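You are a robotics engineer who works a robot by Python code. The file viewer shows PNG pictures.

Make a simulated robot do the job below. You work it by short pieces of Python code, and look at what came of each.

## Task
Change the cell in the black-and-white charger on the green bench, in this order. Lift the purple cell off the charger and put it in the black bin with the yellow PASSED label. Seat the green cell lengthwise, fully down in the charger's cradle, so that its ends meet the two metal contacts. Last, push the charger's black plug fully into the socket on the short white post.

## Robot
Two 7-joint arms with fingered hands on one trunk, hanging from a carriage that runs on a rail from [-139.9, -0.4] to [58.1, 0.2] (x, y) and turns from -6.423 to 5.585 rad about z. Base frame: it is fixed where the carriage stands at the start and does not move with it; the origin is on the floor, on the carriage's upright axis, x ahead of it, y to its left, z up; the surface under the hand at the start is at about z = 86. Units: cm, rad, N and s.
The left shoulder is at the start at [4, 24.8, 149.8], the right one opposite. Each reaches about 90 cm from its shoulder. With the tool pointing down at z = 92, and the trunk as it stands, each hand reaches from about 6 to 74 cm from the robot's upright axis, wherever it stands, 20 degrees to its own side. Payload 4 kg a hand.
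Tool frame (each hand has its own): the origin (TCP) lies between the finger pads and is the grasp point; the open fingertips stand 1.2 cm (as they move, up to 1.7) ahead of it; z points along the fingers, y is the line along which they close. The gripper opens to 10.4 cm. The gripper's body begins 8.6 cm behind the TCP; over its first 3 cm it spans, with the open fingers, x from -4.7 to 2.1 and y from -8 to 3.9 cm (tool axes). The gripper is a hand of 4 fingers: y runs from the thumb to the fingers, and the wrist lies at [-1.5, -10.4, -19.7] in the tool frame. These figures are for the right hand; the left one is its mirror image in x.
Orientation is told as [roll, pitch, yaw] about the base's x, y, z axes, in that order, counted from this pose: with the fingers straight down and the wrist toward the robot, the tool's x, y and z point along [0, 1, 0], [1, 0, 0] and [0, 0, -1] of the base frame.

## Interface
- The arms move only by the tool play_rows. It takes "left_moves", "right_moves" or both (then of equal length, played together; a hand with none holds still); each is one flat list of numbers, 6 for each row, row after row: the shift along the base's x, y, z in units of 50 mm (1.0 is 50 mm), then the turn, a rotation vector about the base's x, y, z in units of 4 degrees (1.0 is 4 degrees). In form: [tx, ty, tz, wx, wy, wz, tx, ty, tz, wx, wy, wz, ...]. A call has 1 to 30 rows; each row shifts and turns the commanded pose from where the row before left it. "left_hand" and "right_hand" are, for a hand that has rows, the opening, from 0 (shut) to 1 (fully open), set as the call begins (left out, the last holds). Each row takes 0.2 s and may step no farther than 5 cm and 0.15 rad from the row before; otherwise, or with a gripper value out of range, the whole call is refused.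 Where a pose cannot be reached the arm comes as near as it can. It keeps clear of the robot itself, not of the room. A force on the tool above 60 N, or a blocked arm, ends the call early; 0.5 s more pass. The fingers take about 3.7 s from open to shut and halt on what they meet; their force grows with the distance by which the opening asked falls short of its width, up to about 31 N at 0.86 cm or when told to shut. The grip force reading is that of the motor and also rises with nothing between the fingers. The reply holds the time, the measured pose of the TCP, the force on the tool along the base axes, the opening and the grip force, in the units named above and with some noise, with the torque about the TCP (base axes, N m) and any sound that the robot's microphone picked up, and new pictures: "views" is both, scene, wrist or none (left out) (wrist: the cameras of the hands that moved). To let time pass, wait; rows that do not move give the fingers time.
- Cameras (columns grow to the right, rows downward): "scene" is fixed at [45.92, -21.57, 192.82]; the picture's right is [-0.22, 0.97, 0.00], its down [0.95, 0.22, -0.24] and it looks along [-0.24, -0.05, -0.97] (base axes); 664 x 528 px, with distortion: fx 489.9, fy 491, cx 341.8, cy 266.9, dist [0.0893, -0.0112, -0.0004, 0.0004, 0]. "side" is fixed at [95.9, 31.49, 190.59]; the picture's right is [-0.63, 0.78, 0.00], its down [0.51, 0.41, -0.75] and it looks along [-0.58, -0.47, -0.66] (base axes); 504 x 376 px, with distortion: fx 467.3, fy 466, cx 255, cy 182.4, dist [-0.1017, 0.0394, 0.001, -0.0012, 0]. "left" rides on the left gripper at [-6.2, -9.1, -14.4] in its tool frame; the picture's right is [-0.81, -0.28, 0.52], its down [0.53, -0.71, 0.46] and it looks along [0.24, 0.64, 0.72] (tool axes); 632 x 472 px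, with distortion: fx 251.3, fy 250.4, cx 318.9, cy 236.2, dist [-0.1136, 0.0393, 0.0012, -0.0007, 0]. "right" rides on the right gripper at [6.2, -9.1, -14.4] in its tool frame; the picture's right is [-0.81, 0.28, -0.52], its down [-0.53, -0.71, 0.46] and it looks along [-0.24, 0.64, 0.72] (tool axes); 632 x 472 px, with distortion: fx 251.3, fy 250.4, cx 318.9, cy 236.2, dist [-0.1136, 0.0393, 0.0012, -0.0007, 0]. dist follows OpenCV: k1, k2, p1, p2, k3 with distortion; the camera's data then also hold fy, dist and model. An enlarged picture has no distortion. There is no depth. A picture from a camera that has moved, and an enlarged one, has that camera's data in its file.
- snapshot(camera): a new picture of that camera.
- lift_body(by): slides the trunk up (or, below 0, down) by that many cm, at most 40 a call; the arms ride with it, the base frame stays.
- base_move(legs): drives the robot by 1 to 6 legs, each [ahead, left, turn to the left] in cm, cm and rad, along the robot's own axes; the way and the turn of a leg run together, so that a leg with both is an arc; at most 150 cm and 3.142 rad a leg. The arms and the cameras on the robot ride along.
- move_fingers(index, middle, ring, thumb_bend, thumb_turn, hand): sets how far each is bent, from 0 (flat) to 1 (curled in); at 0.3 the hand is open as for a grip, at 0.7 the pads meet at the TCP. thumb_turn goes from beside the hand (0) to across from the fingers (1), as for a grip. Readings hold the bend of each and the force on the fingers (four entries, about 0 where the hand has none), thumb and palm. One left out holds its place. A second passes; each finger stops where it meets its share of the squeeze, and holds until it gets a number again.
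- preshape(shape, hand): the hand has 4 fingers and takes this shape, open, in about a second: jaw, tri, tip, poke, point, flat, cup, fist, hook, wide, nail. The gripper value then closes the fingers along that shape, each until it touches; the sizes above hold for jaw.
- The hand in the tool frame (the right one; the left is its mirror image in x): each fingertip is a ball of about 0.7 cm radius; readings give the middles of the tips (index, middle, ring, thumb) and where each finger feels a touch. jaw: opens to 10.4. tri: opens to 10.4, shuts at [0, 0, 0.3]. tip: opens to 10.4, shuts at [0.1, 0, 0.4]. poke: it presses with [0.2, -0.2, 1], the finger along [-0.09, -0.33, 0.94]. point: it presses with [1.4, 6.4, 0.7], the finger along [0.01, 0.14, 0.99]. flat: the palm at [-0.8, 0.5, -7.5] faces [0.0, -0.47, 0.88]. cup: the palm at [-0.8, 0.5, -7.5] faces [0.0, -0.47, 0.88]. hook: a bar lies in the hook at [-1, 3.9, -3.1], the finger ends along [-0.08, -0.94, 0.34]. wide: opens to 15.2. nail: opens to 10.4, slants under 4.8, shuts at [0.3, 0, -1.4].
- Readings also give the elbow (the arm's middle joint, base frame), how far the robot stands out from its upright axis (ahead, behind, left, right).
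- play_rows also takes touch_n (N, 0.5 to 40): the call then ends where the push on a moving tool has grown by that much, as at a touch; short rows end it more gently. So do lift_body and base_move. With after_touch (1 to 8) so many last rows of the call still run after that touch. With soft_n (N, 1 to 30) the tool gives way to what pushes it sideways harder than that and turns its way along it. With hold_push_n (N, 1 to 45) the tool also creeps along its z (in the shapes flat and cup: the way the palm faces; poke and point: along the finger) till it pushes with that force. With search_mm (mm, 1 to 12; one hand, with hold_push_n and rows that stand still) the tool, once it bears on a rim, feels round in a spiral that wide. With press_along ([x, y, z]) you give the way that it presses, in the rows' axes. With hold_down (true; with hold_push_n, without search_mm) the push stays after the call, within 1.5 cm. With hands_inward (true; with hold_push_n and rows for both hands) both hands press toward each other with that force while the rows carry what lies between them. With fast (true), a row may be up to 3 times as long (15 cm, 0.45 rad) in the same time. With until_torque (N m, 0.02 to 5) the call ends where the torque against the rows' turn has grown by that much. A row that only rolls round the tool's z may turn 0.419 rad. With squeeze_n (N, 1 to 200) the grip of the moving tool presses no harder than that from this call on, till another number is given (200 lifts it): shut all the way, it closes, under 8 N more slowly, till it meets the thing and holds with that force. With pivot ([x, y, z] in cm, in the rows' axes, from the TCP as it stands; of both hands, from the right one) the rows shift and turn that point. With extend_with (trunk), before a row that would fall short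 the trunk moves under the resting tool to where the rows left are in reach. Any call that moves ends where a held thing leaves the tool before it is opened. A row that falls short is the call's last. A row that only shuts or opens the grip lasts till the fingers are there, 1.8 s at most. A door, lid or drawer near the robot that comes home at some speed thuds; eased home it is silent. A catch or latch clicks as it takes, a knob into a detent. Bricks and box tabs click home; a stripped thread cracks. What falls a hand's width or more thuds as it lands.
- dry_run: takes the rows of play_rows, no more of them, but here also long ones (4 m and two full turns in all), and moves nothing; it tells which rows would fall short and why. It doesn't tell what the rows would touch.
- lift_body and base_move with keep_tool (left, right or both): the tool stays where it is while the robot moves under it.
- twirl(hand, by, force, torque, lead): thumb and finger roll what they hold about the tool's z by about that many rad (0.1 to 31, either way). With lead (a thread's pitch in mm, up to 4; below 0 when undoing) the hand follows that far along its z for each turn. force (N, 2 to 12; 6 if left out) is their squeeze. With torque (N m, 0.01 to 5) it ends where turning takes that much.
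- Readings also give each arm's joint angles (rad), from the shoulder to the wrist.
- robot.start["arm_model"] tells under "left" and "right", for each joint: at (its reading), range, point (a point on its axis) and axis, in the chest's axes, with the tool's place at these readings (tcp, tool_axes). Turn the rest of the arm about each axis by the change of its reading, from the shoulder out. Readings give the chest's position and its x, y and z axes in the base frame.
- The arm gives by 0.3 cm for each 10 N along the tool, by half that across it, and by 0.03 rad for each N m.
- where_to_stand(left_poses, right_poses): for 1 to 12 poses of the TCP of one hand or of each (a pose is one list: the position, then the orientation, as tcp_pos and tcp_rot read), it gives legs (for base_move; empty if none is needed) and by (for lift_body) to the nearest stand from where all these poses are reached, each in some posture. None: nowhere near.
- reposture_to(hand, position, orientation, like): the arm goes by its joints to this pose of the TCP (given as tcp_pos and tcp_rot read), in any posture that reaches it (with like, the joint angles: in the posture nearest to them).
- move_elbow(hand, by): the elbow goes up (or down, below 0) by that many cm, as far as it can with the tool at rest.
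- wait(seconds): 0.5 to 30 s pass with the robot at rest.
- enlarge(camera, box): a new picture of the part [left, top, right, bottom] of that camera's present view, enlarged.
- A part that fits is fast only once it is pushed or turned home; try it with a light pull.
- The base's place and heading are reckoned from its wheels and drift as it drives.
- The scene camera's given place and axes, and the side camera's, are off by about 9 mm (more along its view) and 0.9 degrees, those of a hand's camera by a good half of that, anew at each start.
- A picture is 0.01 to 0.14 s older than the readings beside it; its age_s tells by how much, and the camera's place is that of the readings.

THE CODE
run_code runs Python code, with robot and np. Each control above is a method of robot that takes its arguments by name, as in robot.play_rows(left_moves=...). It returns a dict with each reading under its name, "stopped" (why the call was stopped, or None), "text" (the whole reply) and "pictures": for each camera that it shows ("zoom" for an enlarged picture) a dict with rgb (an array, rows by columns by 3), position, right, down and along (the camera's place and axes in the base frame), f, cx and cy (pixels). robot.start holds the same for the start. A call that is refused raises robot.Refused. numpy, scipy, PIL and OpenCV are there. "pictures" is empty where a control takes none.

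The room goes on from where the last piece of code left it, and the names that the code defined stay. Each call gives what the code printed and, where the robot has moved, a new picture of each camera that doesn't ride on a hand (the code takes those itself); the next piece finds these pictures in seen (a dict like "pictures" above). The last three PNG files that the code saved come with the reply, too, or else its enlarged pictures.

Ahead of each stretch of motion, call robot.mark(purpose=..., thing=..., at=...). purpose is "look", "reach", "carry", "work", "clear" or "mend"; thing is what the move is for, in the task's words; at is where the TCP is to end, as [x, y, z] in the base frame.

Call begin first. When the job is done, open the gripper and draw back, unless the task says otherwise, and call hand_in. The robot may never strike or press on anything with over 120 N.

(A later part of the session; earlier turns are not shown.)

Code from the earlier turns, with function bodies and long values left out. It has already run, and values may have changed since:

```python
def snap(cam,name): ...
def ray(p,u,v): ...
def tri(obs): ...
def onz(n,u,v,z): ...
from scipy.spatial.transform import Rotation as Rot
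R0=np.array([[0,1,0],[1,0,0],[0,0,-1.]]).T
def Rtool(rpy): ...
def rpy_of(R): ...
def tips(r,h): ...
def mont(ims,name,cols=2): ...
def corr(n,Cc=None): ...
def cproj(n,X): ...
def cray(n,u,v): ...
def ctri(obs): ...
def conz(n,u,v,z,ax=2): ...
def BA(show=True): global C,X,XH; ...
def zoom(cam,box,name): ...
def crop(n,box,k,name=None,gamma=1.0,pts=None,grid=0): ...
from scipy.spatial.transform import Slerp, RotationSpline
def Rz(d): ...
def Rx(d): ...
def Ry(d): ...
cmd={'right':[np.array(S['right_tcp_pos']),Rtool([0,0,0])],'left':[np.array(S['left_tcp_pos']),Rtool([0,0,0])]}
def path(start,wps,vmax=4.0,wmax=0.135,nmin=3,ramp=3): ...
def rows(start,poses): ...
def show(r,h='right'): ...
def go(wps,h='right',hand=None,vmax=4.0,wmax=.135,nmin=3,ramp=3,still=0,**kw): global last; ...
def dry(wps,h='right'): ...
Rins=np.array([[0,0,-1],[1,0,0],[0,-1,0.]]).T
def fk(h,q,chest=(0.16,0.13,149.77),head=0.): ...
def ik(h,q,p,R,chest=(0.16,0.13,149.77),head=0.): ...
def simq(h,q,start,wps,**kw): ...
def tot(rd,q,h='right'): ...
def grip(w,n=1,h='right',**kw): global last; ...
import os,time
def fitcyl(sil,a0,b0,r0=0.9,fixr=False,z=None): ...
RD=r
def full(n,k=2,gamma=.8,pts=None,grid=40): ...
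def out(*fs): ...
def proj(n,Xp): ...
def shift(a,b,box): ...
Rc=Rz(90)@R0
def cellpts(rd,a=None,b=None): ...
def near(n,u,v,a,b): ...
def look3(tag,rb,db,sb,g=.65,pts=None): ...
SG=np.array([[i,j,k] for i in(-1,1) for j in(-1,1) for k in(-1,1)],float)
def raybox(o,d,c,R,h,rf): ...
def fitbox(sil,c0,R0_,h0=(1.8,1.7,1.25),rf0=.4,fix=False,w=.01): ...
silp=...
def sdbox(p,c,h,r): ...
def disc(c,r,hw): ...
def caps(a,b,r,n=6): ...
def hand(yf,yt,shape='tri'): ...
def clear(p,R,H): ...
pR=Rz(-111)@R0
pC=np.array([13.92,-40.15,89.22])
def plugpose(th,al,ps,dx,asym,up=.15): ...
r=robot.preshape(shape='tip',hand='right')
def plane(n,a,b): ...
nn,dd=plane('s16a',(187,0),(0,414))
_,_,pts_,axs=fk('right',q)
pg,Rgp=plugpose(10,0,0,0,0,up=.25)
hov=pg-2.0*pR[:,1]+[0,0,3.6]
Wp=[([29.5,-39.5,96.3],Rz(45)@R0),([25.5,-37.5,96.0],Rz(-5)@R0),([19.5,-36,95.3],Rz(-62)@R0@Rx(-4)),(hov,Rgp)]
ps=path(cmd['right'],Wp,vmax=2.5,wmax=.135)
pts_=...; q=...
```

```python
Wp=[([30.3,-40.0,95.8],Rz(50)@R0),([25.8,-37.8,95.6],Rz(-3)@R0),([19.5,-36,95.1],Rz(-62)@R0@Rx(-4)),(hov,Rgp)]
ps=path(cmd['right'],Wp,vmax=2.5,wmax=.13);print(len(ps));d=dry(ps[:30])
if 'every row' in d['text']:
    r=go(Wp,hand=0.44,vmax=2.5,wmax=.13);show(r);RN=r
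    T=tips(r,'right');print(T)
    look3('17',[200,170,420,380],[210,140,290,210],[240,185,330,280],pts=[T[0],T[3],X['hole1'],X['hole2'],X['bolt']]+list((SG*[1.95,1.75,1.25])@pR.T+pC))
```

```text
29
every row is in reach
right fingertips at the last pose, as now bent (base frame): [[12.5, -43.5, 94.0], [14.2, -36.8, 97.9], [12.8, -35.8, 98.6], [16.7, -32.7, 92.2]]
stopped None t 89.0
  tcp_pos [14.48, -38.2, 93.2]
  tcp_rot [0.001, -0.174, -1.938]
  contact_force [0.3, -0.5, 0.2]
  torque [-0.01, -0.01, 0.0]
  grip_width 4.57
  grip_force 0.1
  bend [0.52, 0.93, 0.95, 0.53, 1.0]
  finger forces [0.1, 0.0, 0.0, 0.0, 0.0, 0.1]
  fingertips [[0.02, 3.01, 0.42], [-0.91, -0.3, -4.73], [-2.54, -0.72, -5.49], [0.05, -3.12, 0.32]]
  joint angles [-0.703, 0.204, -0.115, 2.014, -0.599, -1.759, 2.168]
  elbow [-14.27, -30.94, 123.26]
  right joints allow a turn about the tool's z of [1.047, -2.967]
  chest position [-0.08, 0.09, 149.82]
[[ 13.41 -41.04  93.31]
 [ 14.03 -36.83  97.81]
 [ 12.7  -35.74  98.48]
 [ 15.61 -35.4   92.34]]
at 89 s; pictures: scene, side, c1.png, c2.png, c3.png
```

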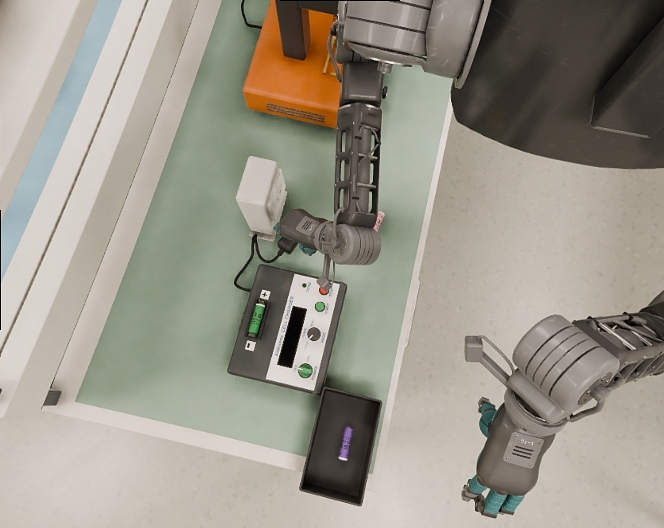

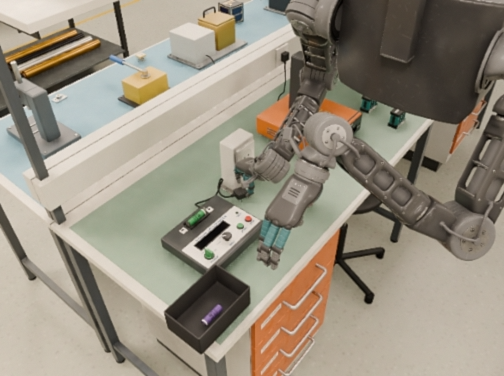

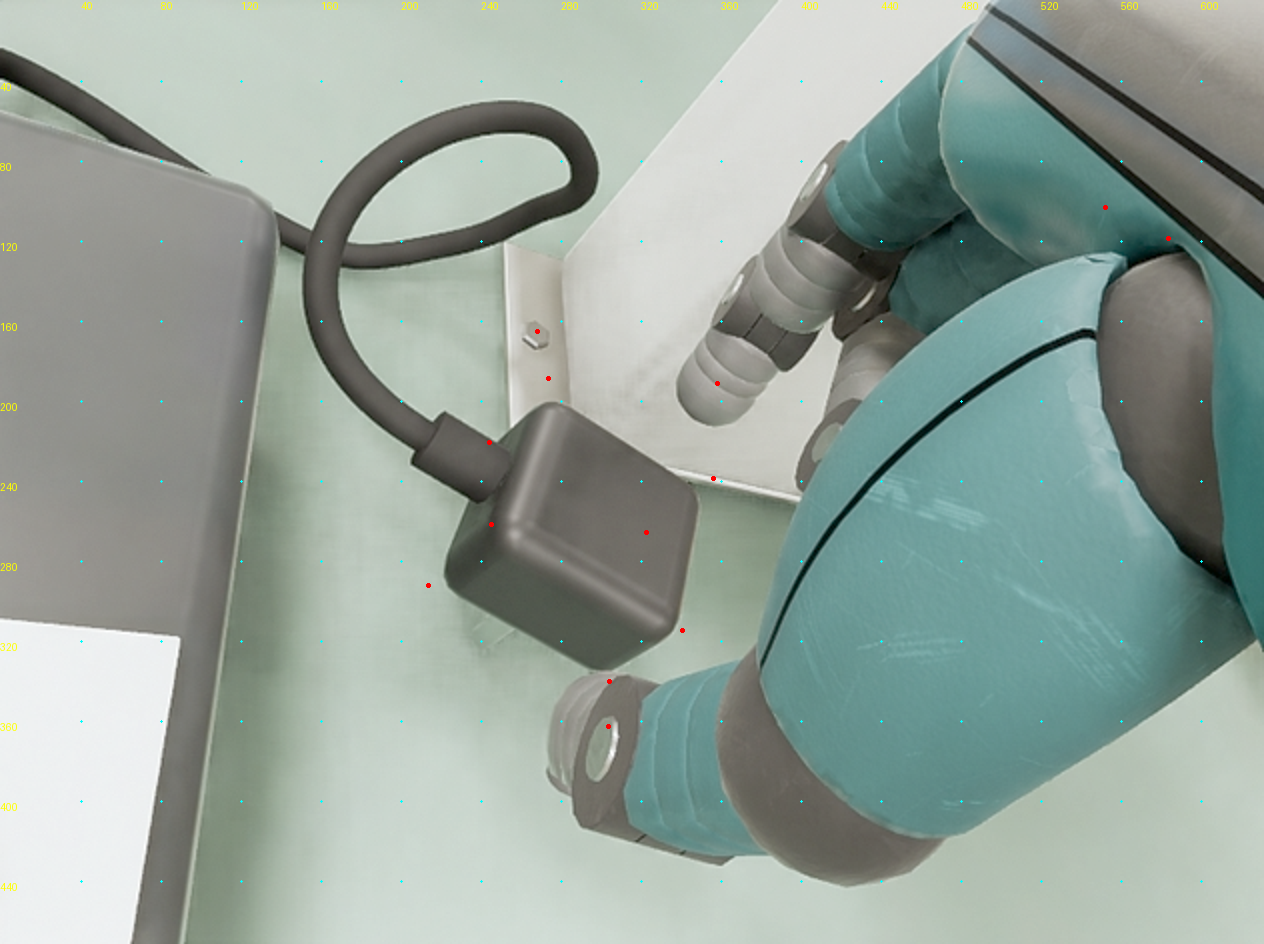

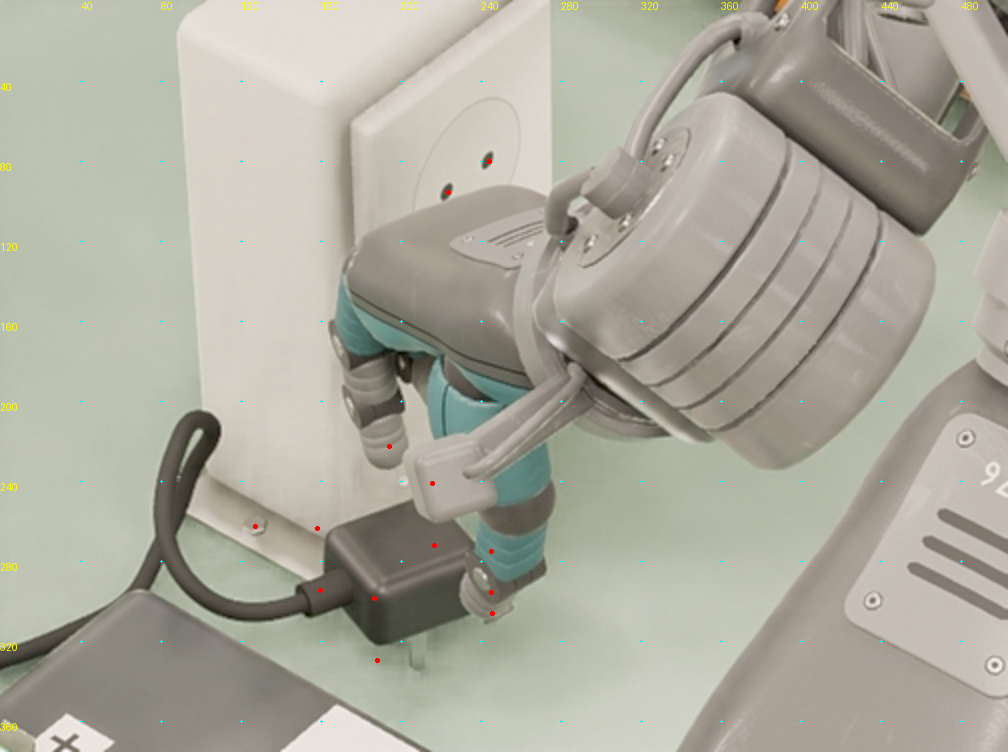

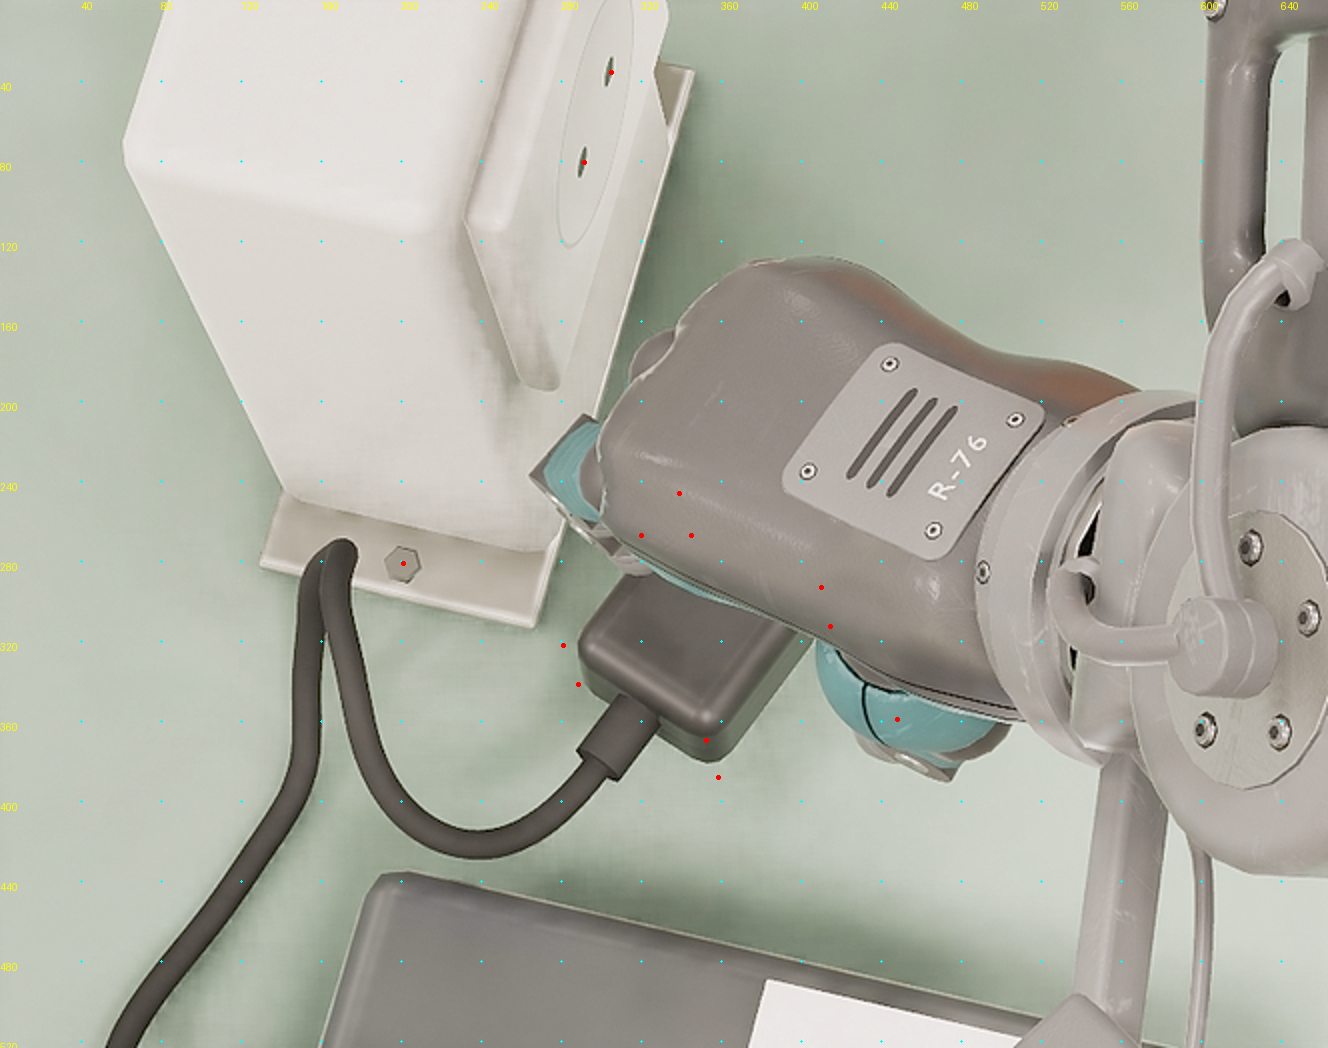

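```python
s17=[('r17',u/2-.5,v/2-.5) for u,v in[(552,402),(590,418),(675,472),(699,510),(690,570),(678,622),(640,656),(600,671),(560,655),(470,600),(445,565),(460,520),(515,425)]]
pc1,pR1,ph,prf,res=fitbox(silp+s17,pC,pR);print(pc1,np.degrees(rpy_of(pR1)),ph,prf,res.std())
pt=ctri([('r7p',241,378),('d_pl',185,308),('r17',241,318)]);print(pt,pR1.T@(pt[0]-pc1))
for k,uv in {'sc3':(444.5,181.5),'sc1':(507.5,209.5),'sc4':(403.7,235),'sc2':(466.7,264.5)}.items():
    q=np.array(RN['right_tcp_pos'])+Rtool(RN['right_tcp_rot'])@XH[k];print(conz('s17',*uv,q[2])-q)
SOCK=(X['hole1']+X['hole2'])/2;print(SOCK)
off=Rgp.T@(pC-pg)
Rti=Rins@Rx(-10)
pre=SOCK+[0,1.25+1.9+1.5,0]-Rti@off;fin=SOCK+[0,1.25,0]-Rti@off
mid=Slerp([0,1],Rot.from_matrix([Rgp,Rti]))
Wq=[(pg+[0,0,2],Rgp),(pg,Rgp),(pg-1.5*pR[:,1]+[0,0,2.5],Rgp),([11.5,-36.3,97],mid(.45).as_matrix()),(pre,Rti),(fin,Rti)]
dry(Wq);simq('right',last['right_joint angles'],cmd['right'],Wq)
for p,R in path(cmd['right'],Wq,vmax=1.0,wmax=.15): print(p,clear(p,R,hand(3.0,-3.0,'tip')),'cam',p+R@[6.2,-9.1,-14.4])
```

```text
[ 13.92 -40.12  89.23] [   2.54    0.31 -111.01] [1.98 1.76 1.29] 0.5848080123680325 0.04624803305585861
(array([ 14.43, -39.24,  86.24]), [0.05, 0.04, 0.08]) [ 0.03 -0.98  3.  ]
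[ 0.06 -0.04  0.  ]
[ 0.07 -0.03  0.  ]
[ 0.05 -0.04  0.  ]
[ 0.06 -0.02  0.  ]
[  7.21 -43.    98.54]
every row is in reach
right fingertips at the last pose, as now bent (base frame): [[10.1, -41.1, 98.4], [5.9, -36.6, 99.3], [5.4, -35.9, 100.9], [4.0, -42.0, 98.3]]
[ 13.94 -40.09  91.81] q [-0.72  0.08  0.01  1.97 -0.67 -1.62  2.07] err 0.000 elbow [-14.92 -27.31 123.47] wrist [ 17.45 -26.76 109.43]
[ 13.94 -40.09  89.81] q [-0.69 -0.    0.06  1.9  -0.74 -1.53  2.04] err 0.000 elbow [-14.22 -24.76 122.86] wrist [ 17.45 -26.76 107.43]
[ 14.48 -38.69  92.31] q [-0.71 -0.06  0.06  1.98 -0.79 -1.57  1.98] err 0.000 elbow [-14.61 -22.79 123.2 ] wrist [ 17.99 -25.36 109.93]
[ 11.5 -36.3  97. ] q [-0.76  0.04 -0.28  1.81 -1.46 -1.73  1.49] err 0.000 elbow [-15.99 -25.17 124.16] wrist [ 11.69 -15.27 104.64]
[  7.15 -37.75  98.54] q [-0.87  0.48 -0.63  1.62 -1.76 -1.69  0.87] err 0.000 elbow [-16.88 -37.95 128.7 ] wrist [ -6.55 -20.14 100.05]
[  7.15 -41.15  98.54] q [-0.87  0.57 -0.63  1.63 -1.68 -1.7   0.92] err 0.000 elbow [-15.85 -40.57 129.52] wrist [ -6.55 -23.54 100.05]
[ 14.58 -38.43  93.34] {'index': 1.74, 'middle': 2.02, 'ring': 2.53, 'thumb': 4.4, 'cam': 12.54} cam [ 24.48 -29.95 105.94]
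[ 14.4  -38.9   93.12] {'index': 1.34, 'middle': 1.52, 'ring': 2.06, 'thumb': 4.42, 'cam': 12.32} cam [ 24.3  -30.42 105.72]
[ 14.13 -39.6   92.67] {'index': 0.82, 'middle': 0.77, 'ring': 1.36, 'thumb': 4.4, 'cam': 11.87} cam [ 24.03 -31.12 105.27]
[ 13.94 -40.09  91.88] {'index': 0.29, 'middle': 0.25, 'ring': 0.87, 'thumb': 4.23, 'cam': 11.08} cam [ 23.84 -31.61 104.48]
[ 13.94 -40.09  90.91] {'index': 0.29, 'middle': 0.25, 'ring': 0.86, 'thumb': 3.93, 'cam': 10.11} cam [ 23.84 -31.61 103.51]
[ 13.94 -40.09  89.93] {'index': 0.29, 'middle': 0.51, 'ring': 1.01, 'thumb': 3.79, 'cam': 9.14} cam [ 23.84 -31.61 102.54]
[ 14.15 -39.68  90.54] {'index': 0.74, 'middle': 0.76, 'ring': 1.28, 'thumb': 3.65, 'cam': 9.74} cam [ 24.04 -31.2  103.14]
[ 14.35 -39.22  91.37] {'index': 1.25, 'middle': 1.2, 'ring': 1.74, 'thumb': 3.67, 'cam': 10.57} cam [ 24.24 -30.74 103.97]
[ 14.48 -38.75  92.21] {'index': 1.63, 'middle': 1.68, 'ring': 2.21, 'thumb': 3.88, 'cam': 11.41} cam [ 24.37 -30.27 104.81]
[ 14.4  -38.32  92.99] {'index': 1.99, 'middle': 2.24, 'ring': 2.62, 'thumb': 4.38, 'cam': 10.85} cam [ 24.52 -28.36 104.25]
[ 14.13 -37.88  93.77] {'index': 2.47, 'middle': 2.86, 'ring': 3.12, 'thumb': 5.11, 'cam': 10.01} cam [ 24.22 -26.3  103.41]
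[ 13.74 -37.44  94.55] {'index': 2.94, 'middle': 3.49, 'ring': 3.67, 'thumb': 6.0, 'cam': 9.17} cam [ 23.5  -24.39 102.49]
[ 13.24 -37.03  95.28] {'index': 3.26, 'middle': 4.13, 'ring': 4.25, 'thumb': 6.99, 'cam': 8.53} cam [ 22.4  -22.66 101.48]
[ 12.7  -36.68  95.94] {'index': 3.53, 'middle': 4.72, 'ring': 4.82, 'thumb': 8.03, 'cam': 8.02} cam [ 20.95 -21.16 100.38]
[ 12.14 -36.43  96.5 ] {'index': 3.79, 'middle': 5.28, 'ring': 5.34, 'thumb': 8.0, 'cam': 7.74} cam [ 19.25 -19.97  99.2 ]
[ 11.63 -36.31  96.91] {'index': 4.0, 'middle': 5.78, 'ring': 5.8, 'thumb': 7.89, 'cam': 7.77} cam [ 17.34 -19.13  97.94]
[ 11.14 -36.31  97.2 ] {'index': 4.14, 'middle': 6.18, 'ring': 6.18, 'thumb': 7.62, 'cam': 8.18} cam [ 15.26 -18.66  96.66]
[ 10.56 -36.36  97.47] {'index': 4.24, 'middle': 6.52, 'ring': 6.55, 'thumb': 7.28, 'cam': 9.15} cam [ 12.9  -18.49  95.49]
[  9.91 -36.45  97.72] {'index': 4.33, 'middle': 6.84, 'ring': 6.89, 'thumb': 6.87, 'cam': 10.61} cam [ 10.36 -18.62  94.48]
[  9.25 -36.58  97.95] {'index': 4.41, 'middle': 7.14, 'ring': 7.22, 'thumb': 6.42, 'cam': 12.43} cam [  7.7  -19.04  93.62]
[  8.61 -36.74  98.15] {'index': 4.51, 'middle': 7.42, 'ring': 7.52, 'thumb': 5.93, 'cam': 14.46} cam [  5.01 -19.75  92.96]
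[  8.04 -36.94  98.31] {'index': 4.6, 'middle': 7.67, 'ring': 7.79, 'thumb': 5.4, 'cam': 16.59} cam [  2.38 -20.74  92.49]
[  7.58 -37.18  98.44] {'index': 4.68, 'middle': 7.88, 'ring': 8.01, 'thumb': 4.84, 'cam': 18.71} cam [ -0.1  -21.98  92.23]
[  7.27 -37.45  98.52] {'index': 4.71, 'middle': 7.95, 'ring': 8.18, 'thumb': 4.27, 'cam': 18.24} cam [ -2.36 -23.45  92.18]
[  7.15 -37.75  98.54] {'index': 4.69, 'middle': 7.72, 'ring': 8.14, 'thumb': 3.68, 'cam': 17.29} cam [ -4.3  -25.14  92.34]
[  7.15 -38.72  98.54] {'index': 3.73, 'middle': 6.76, 'ring': 7.17, 'thumb': 2.72, 'cam': 16.41} cam [ -4.31 -26.12  92.34]
[  7.15 -39.69  98.54] {'index': 2.75, 'middle': 5.78, 'ring': 6.2, 'thumb': 1.74, 'cam': 15.53} cam [ -4.31 -27.09  92.34]
[  7.15 -40.5   98.54] {'index': 1.94, 'middle': 4.97, 'ring': 5.39, 'thumb': 0.93, 'cam': 14.81} cam [ -4.31 -27.9   92.34]
[  7.15 -40.99  98.54] {'index': 1.46, 'middle': 4.49, 'ring': 4.9, 'thumb': 0.44, 'cam': 14.38} cam [ -4.31 -28.39  92.34]
[  7.15 -41.15  98.54] {'index': 1.29, 'middle': 4.32, 'ring': 4.74, 'thumb': 0.28, 'cam': 14.24} cam [ -4.31 -28.55  92.34]
at 89 s; pictures: scene, side
```

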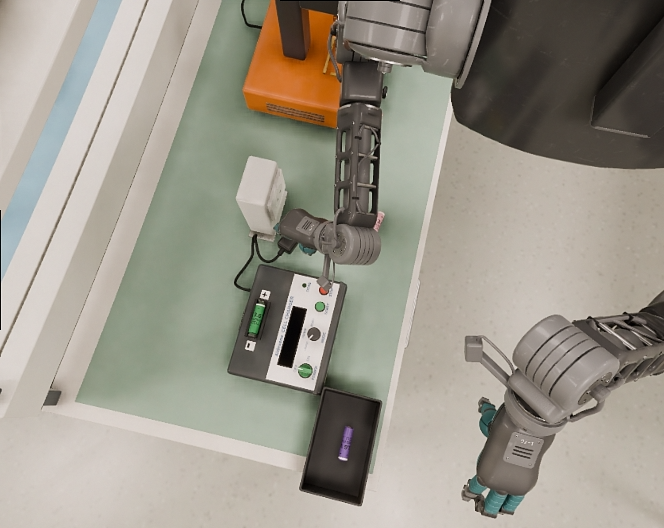

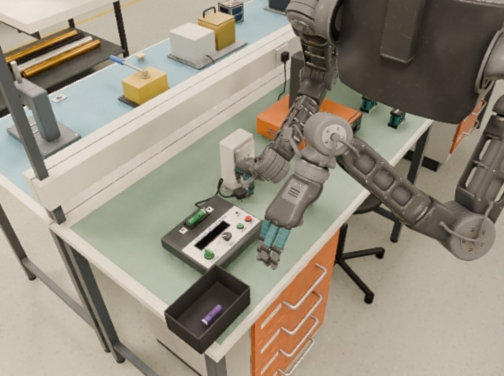

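```python
pt_=pg-0.2*pR[:,1]+[0.08,0,0.12]
r=go([(pt_-0.25*pR[:,1]+[0,0,1.6],Rgp),(pt_,Rgp)],vmax=0.5,touch_n=2.5);show(r);RO=r
T=tips(r,'right');print('tips in plug frame',(T[[0,3]]-pc1)@pR)
look3('18',[200,170,420,380],[210,150,280,210],[250,195,330,275])
```

```text
stopped None t 91.5
  tcp_pos [14.01, -40.01, 89.88]
  tcp_rot [0.001, -0.176, -1.936]
  contact_force [0.6, 0.6, 0.2]
  torque [0.01, -0.03, 0.03]
  grip_width 4.57
  grip_force 0.1
  bend [0.52, 0.93, 0.95, 0.53, 1.0]
  finger forces [0.0, 0.0, 0.0, 0.0, 0.0, 0.0]
  fingertips [[0.02, 3.01, 0.42], [-0.91, -0.3, -4.73], [-2.54, -0.72, -5.49], [0.05, -3.12, 0.32]]
  joint angles [-0.684, 0.222, -0.098, 1.901, -0.567, -1.67, 2.21]
  elbow [-13.62, -31.8, 123.39]
  right joints allow a turn about the tool's z of [1.571, -6.283]
  chest position [-0.09, 0.08, 149.78]
tips in plug frame [[ 0.07  2.91 -0.77]
 [ 0.09 -3.15  0.21]]
at 92 s; pictures: scene, side, c1.png, c2.png, c3.png
```

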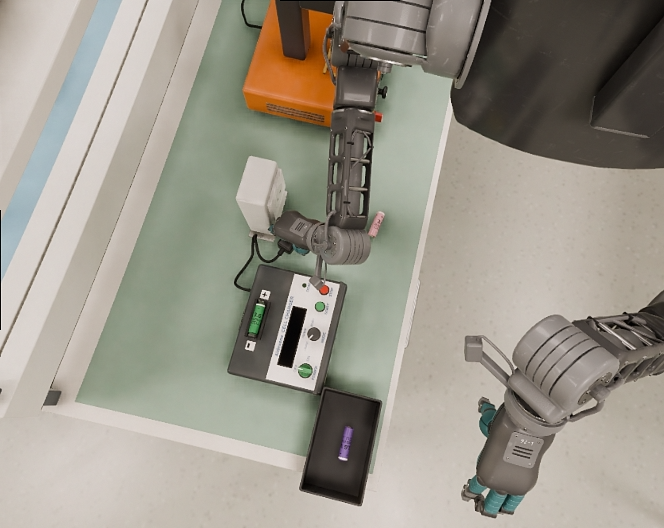

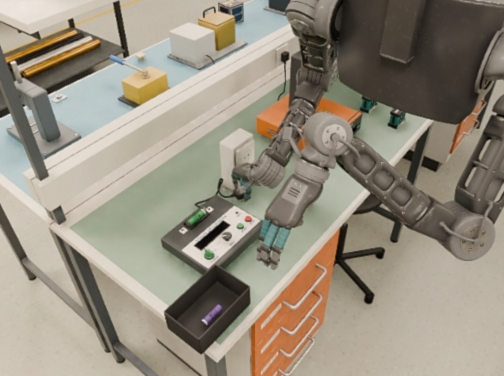

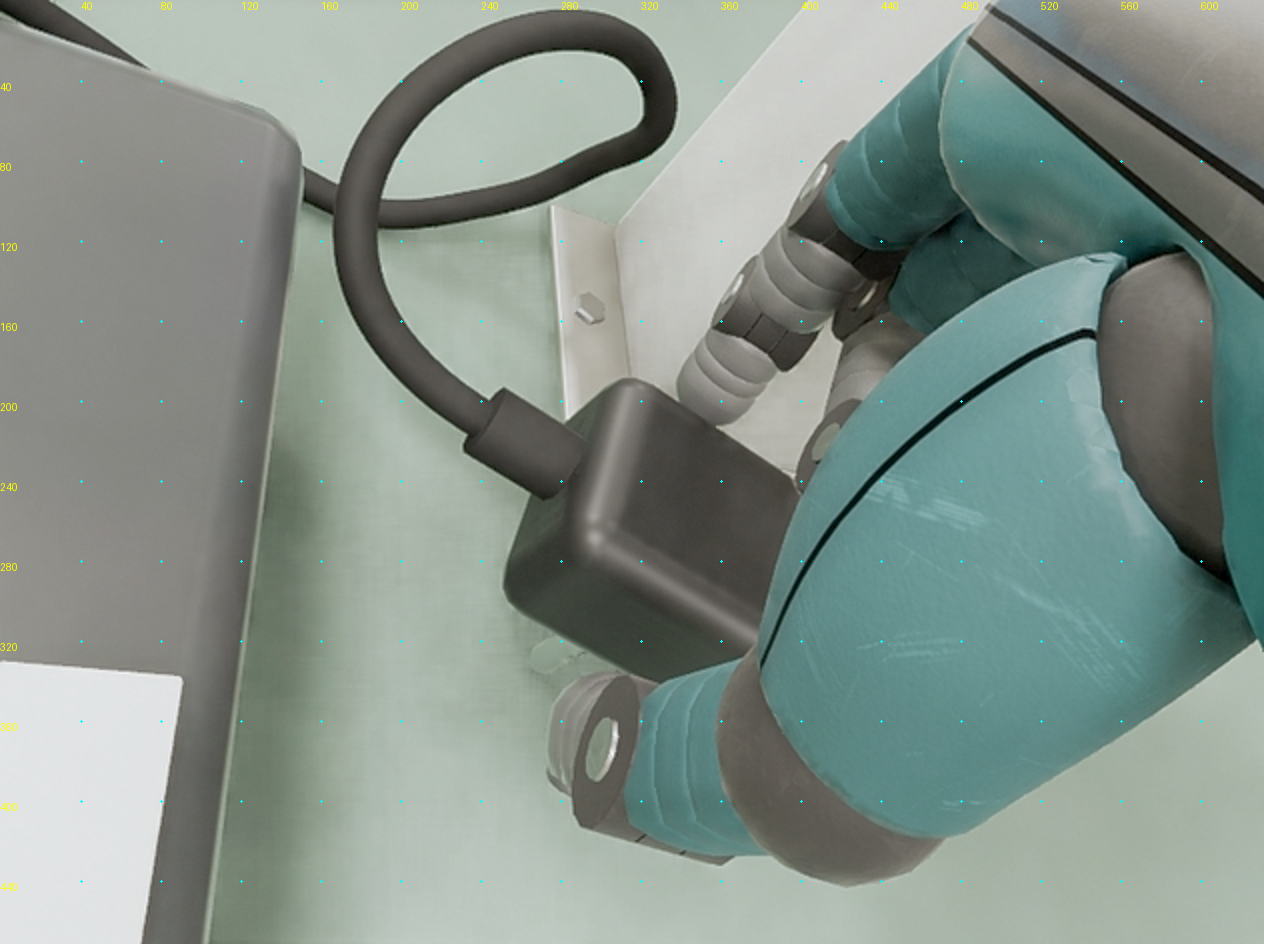

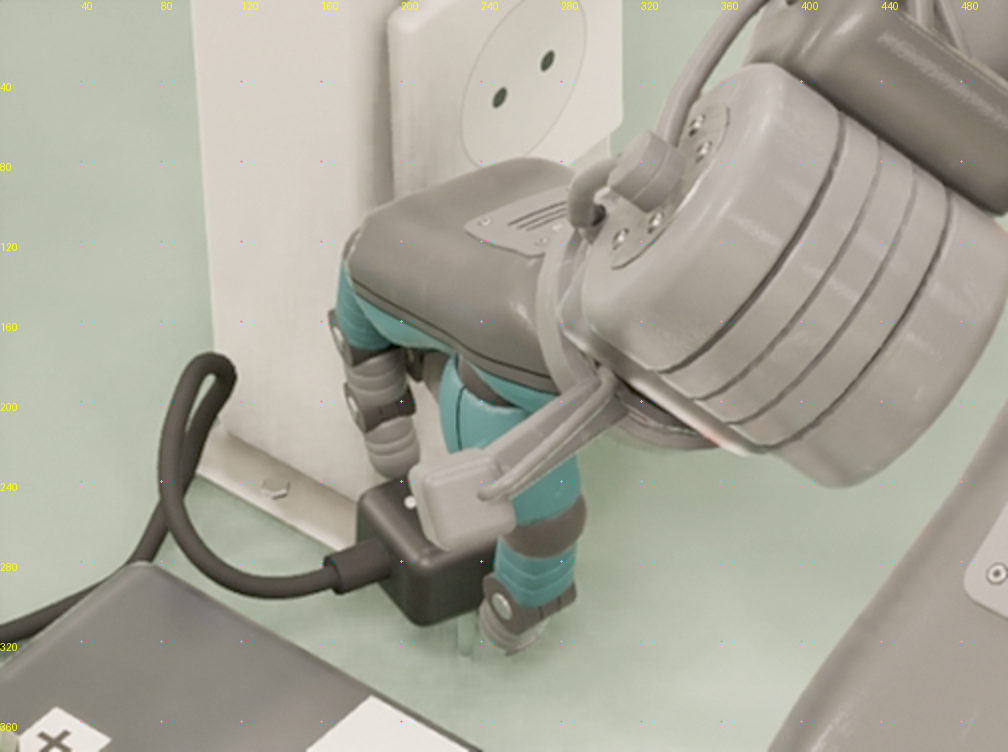

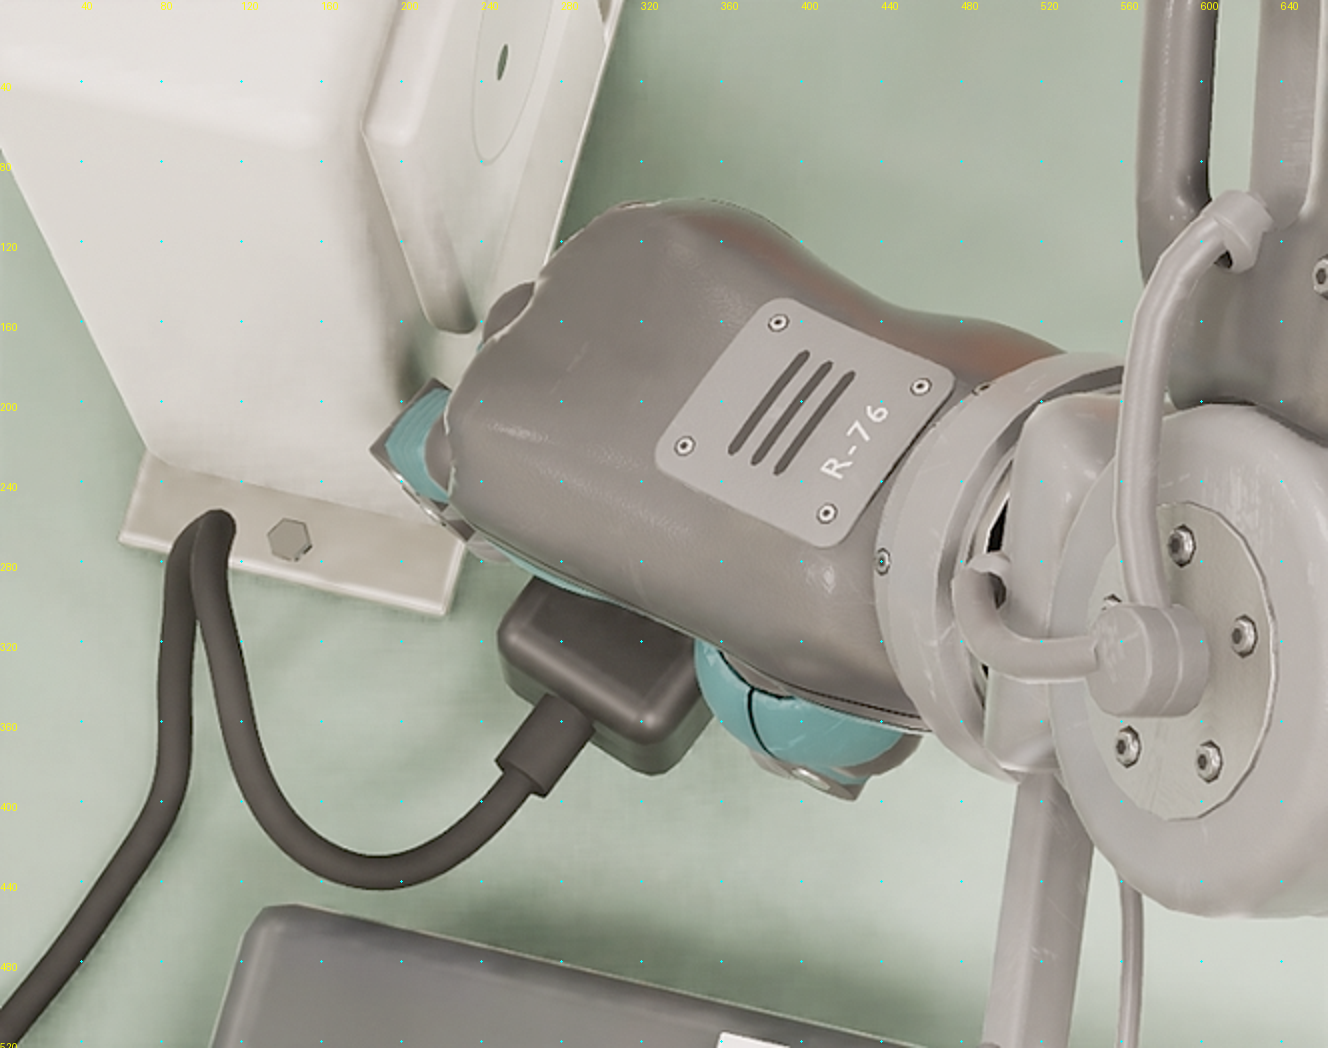

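```python
r=go([(cmd['right'][0]+0.1*pR[:,1]-0.08*pR[:,0]+[0,0,-0.2],Rgp)],hand=0,nmin=1,ramp=1,still=5,squeeze_n=24);show(r);RP=r
T=tips(r,'right');print('tips in plug frame',(T[[0,3]]-pc1)@pR)
look3('19',[230,200,390,360],[210,150,280,210],[250,195,330,275])
```

```text
stopped None t 93.2
  tcp_pos [13.82, -39.92, 89.64]
  tcp_rot [0.001, -0.176, -1.936]
  contact_force [-0.8, -0.8, 0.0]
  torque [0.03, 0.04, -0.03]
  grip_width 2.86
  grip_force 23.7
  bend [0.58, 0.98, 1.0, 0.58, 1.0]
  finger forces [22.5, 0.0, 0.0, 0.0, 22.4, 0.0]
  fingertips [[0.3, 2.19, 0.4], [-0.93, -0.3, -5.45], [-2.49, -0.69, -6.2], [-0.08, -2.15, 0.28]]
  joint angles [-0.684, 0.222, -0.098, 1.894, -0.567, -1.663, 2.213]
  elbow [-13.62, -31.8, 123.39]
  right_mean force [-0.07, -0.25, -0.09]
  right_touch [[0.23, 1.95, 0.41], None, None, [-0.01, -1.73, 0.25]]
  right joints allow a turn about the tool's z of [1.571, -6.283]
  chest position [-0.09, 0.08, 149.78]
tips in plug frame [[ 0.14  2.08 -0.4 ]
 [-0.25 -2.21  0.24]]
at 93 s; pictures: scene, side, c1.png, c2.png, c3.png
```

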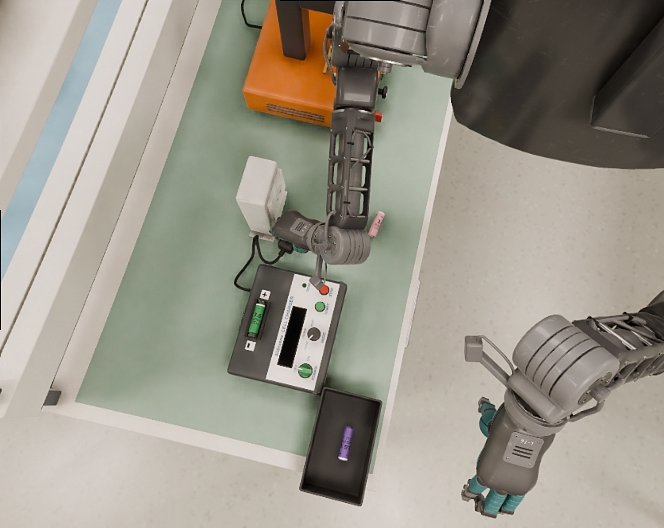

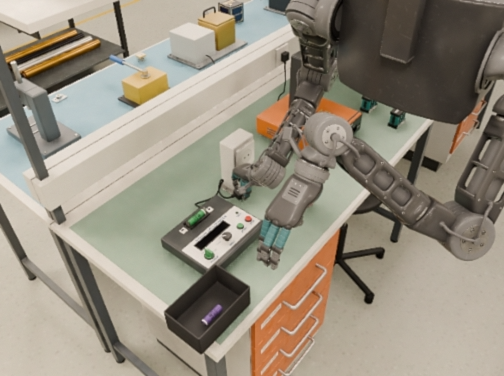

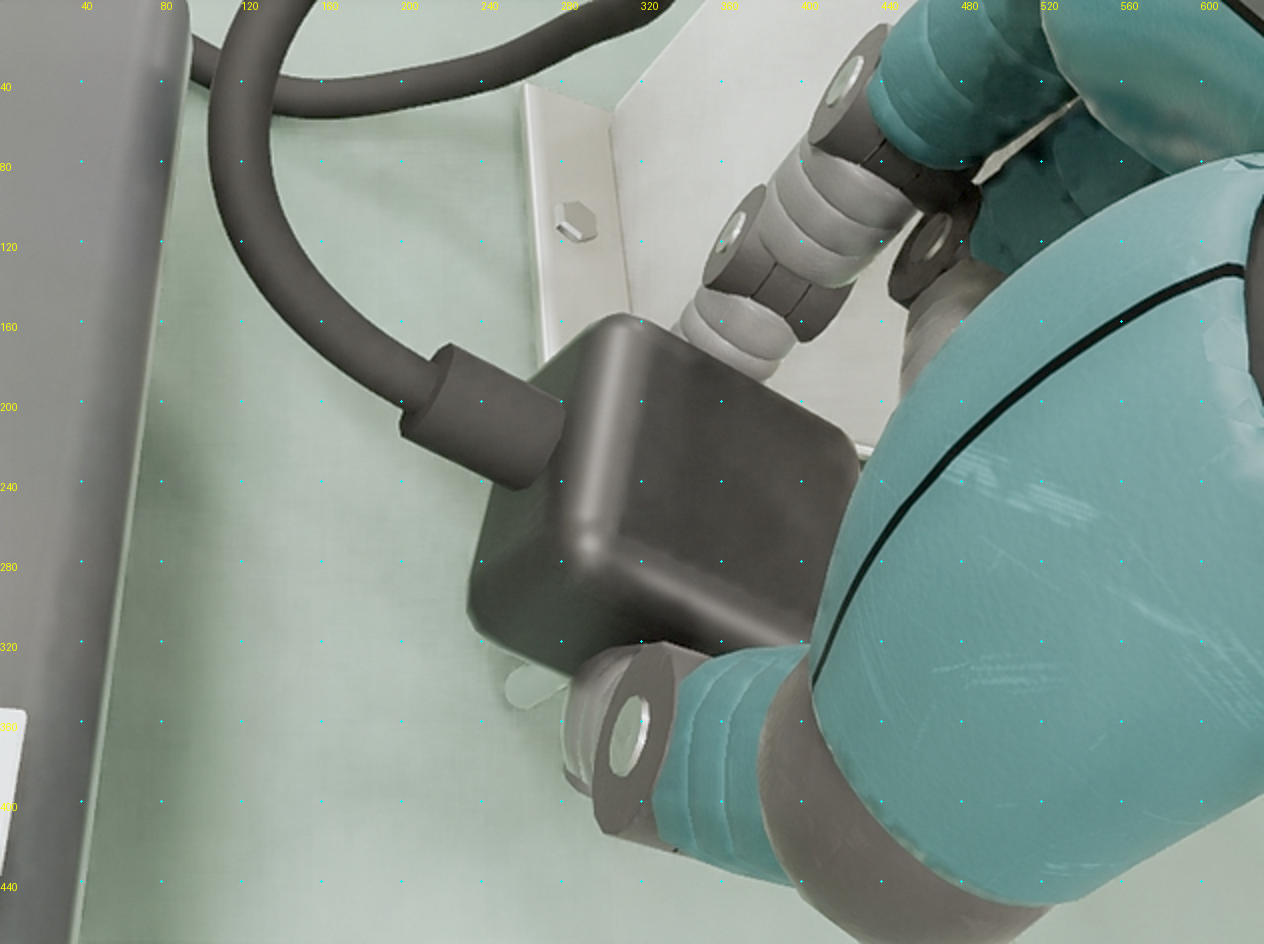

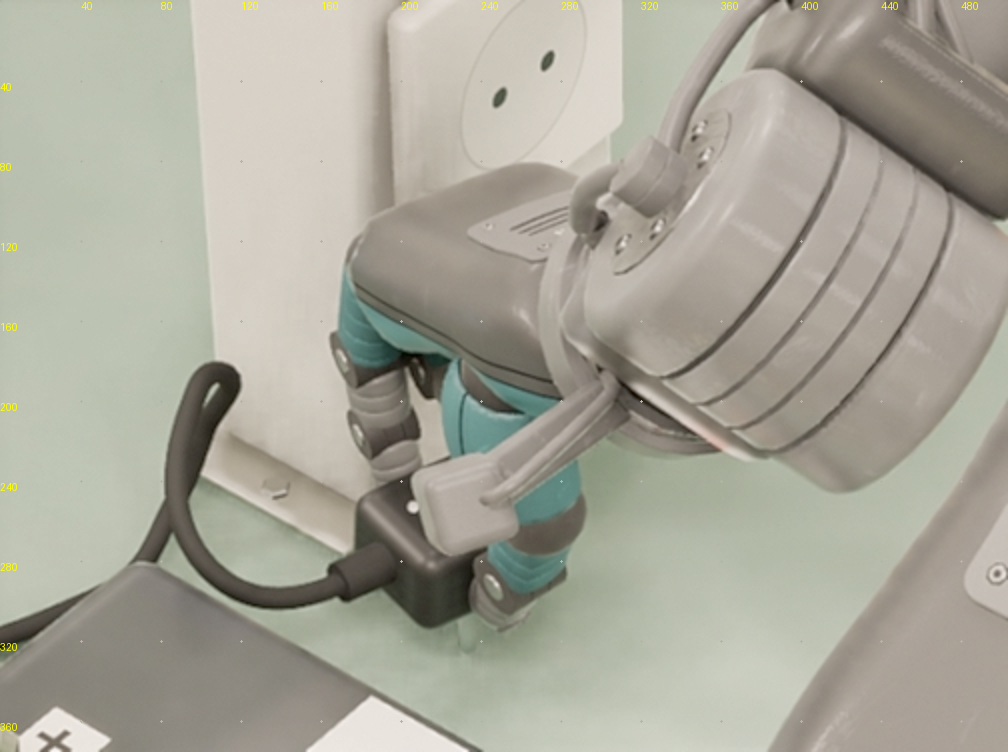

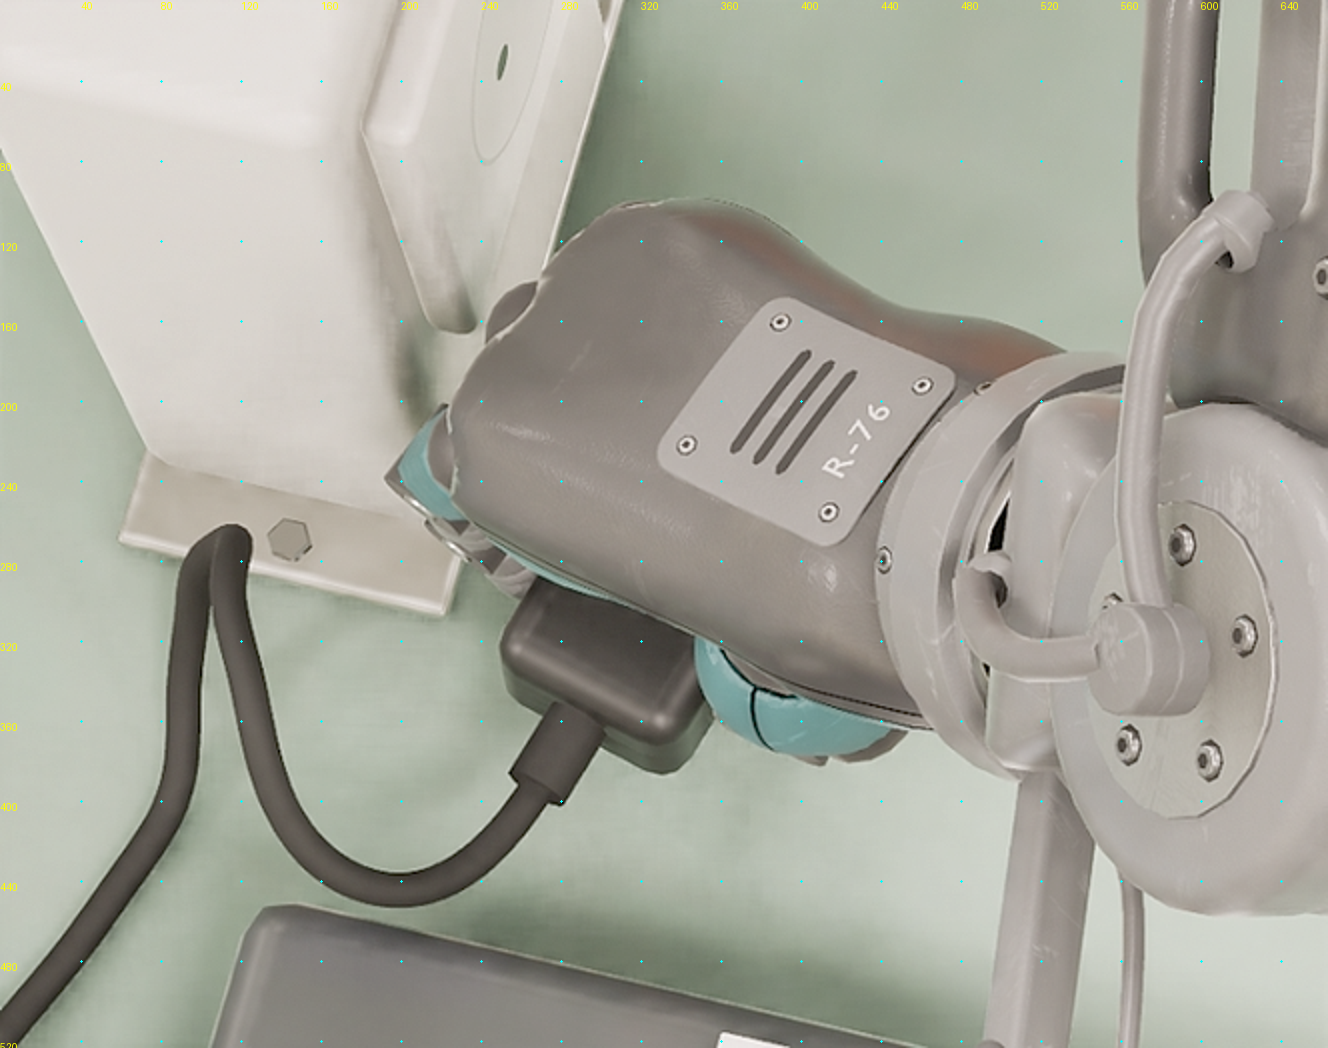

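```python
def h2(n,L): return [(n,u/2-.5,v/2-.5) for u,v in L]
s19=h2('r19',[(540,370),(590,325),(622,313),(660,326),(770,385),(835,424),(858,458),(487,490),(472,560),(467,605),(490,638),(560,672)])+h2('s19',[(535,590),(508,625),(500,660),(515,695),(620,755),(662,773),(700,735)])+h2('d19',[(365,494),(356,530),(395,600),(428,627),(460,618)])
c_,R_,_,_,res=fitbox(s19,pc1,pR,ph,prf,fix=True,w=.05);print(c_,np.degrees(rpy_of(R_)),res.std())
Rrel=Rtool(RP['right_tcp_rot']).T@R_;crel=tot(RP,c_);print(Rot.from_matrix(Rrel).as_rotvec(degrees=True),crel)
Rrel=Rot.from_rotvec([9,0,-3.5],degrees=True).as_matrix()
Rti=Rins@Rrel.T;pre=SOCK+[0,1.3+1.9+1.5,0]-Rti@crel
mid=Slerp([0,1],Rot.from_matrix([Rgp,Rti]))
p0=cmd['right'][0]
Wq=[(p0-1.2*pR[:,1]+[0,0,2.2],Rgp),([11.8,-37.0,96.3],mid(.45).as_matrix()),(pre,Rti)]
ps=path(cmd['right'],Wq,vmax=1.0,wmax=.11);print(len(ps));d=dry(ps)
if 'every row' in d['text']:
    robot.mark(purpose='carry',thing="charger's black plug to the socket on the white post",at=[float(a) for a in pre])
    r=go(Wq,vmax=1.0,wmax=.11,touch_n=7);show(r);RQ=r
    look3('20',[200,170,420,380],[215,130,285,195],[245,155,325,235])
```

```text
[ 13.97 -40.11  89.25] [   3.8     2.39 -105.28] 0.0548200269093997
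[12.65  4.11 -5.22] [0.2  0.05 0.41]
26
every row is in reach
right fingertips at the last pose, as now bent (base frame): [[9.3, -38.0, 98.5], [5.8, -32.6, 99.5], [5.2, -31.8, 101.0], [4.9, -38.6, 98.6]]
stopped None t 99.8
  tcp_pos [6.94, -37.91, 98.59]
  tcp_rot [-1.579, -0.058, 0.157]
  contact_force [1.5, -1.2, -1.0]
  torque [-0.04, -0.05, -0.07]
  grip_width 2.85
  grip_force 24.1
  bend [0.58, 1.0, 1.0, 0.58, 0.99]
  finger forces [23.1, 0.0, 0.1, 0.1, 22.0, 0.1]
  fingertips [[0.3, 2.19, 0.4], [-0.88, -0.16, -5.81], [-2.57, -0.38, -6.56], [0.35, -2.26, 0.29]]
  joint angles [-0.876, 0.429, -0.581, 1.597, -1.815, -1.686, 0.927]
  elbow [-17.81, -36.66, 128.47]
  right_touch [[0.27, 1.91, 0.37], None, None, [0.43, -1.79, 0.43]]
  right joints allow a turn about the tool's z of [1.222, -3.142]
  chest position [-0.08, 0.08, 149.75]
at 100 s; pictures: scene, side, c1.png, c2.png, c3.png
```

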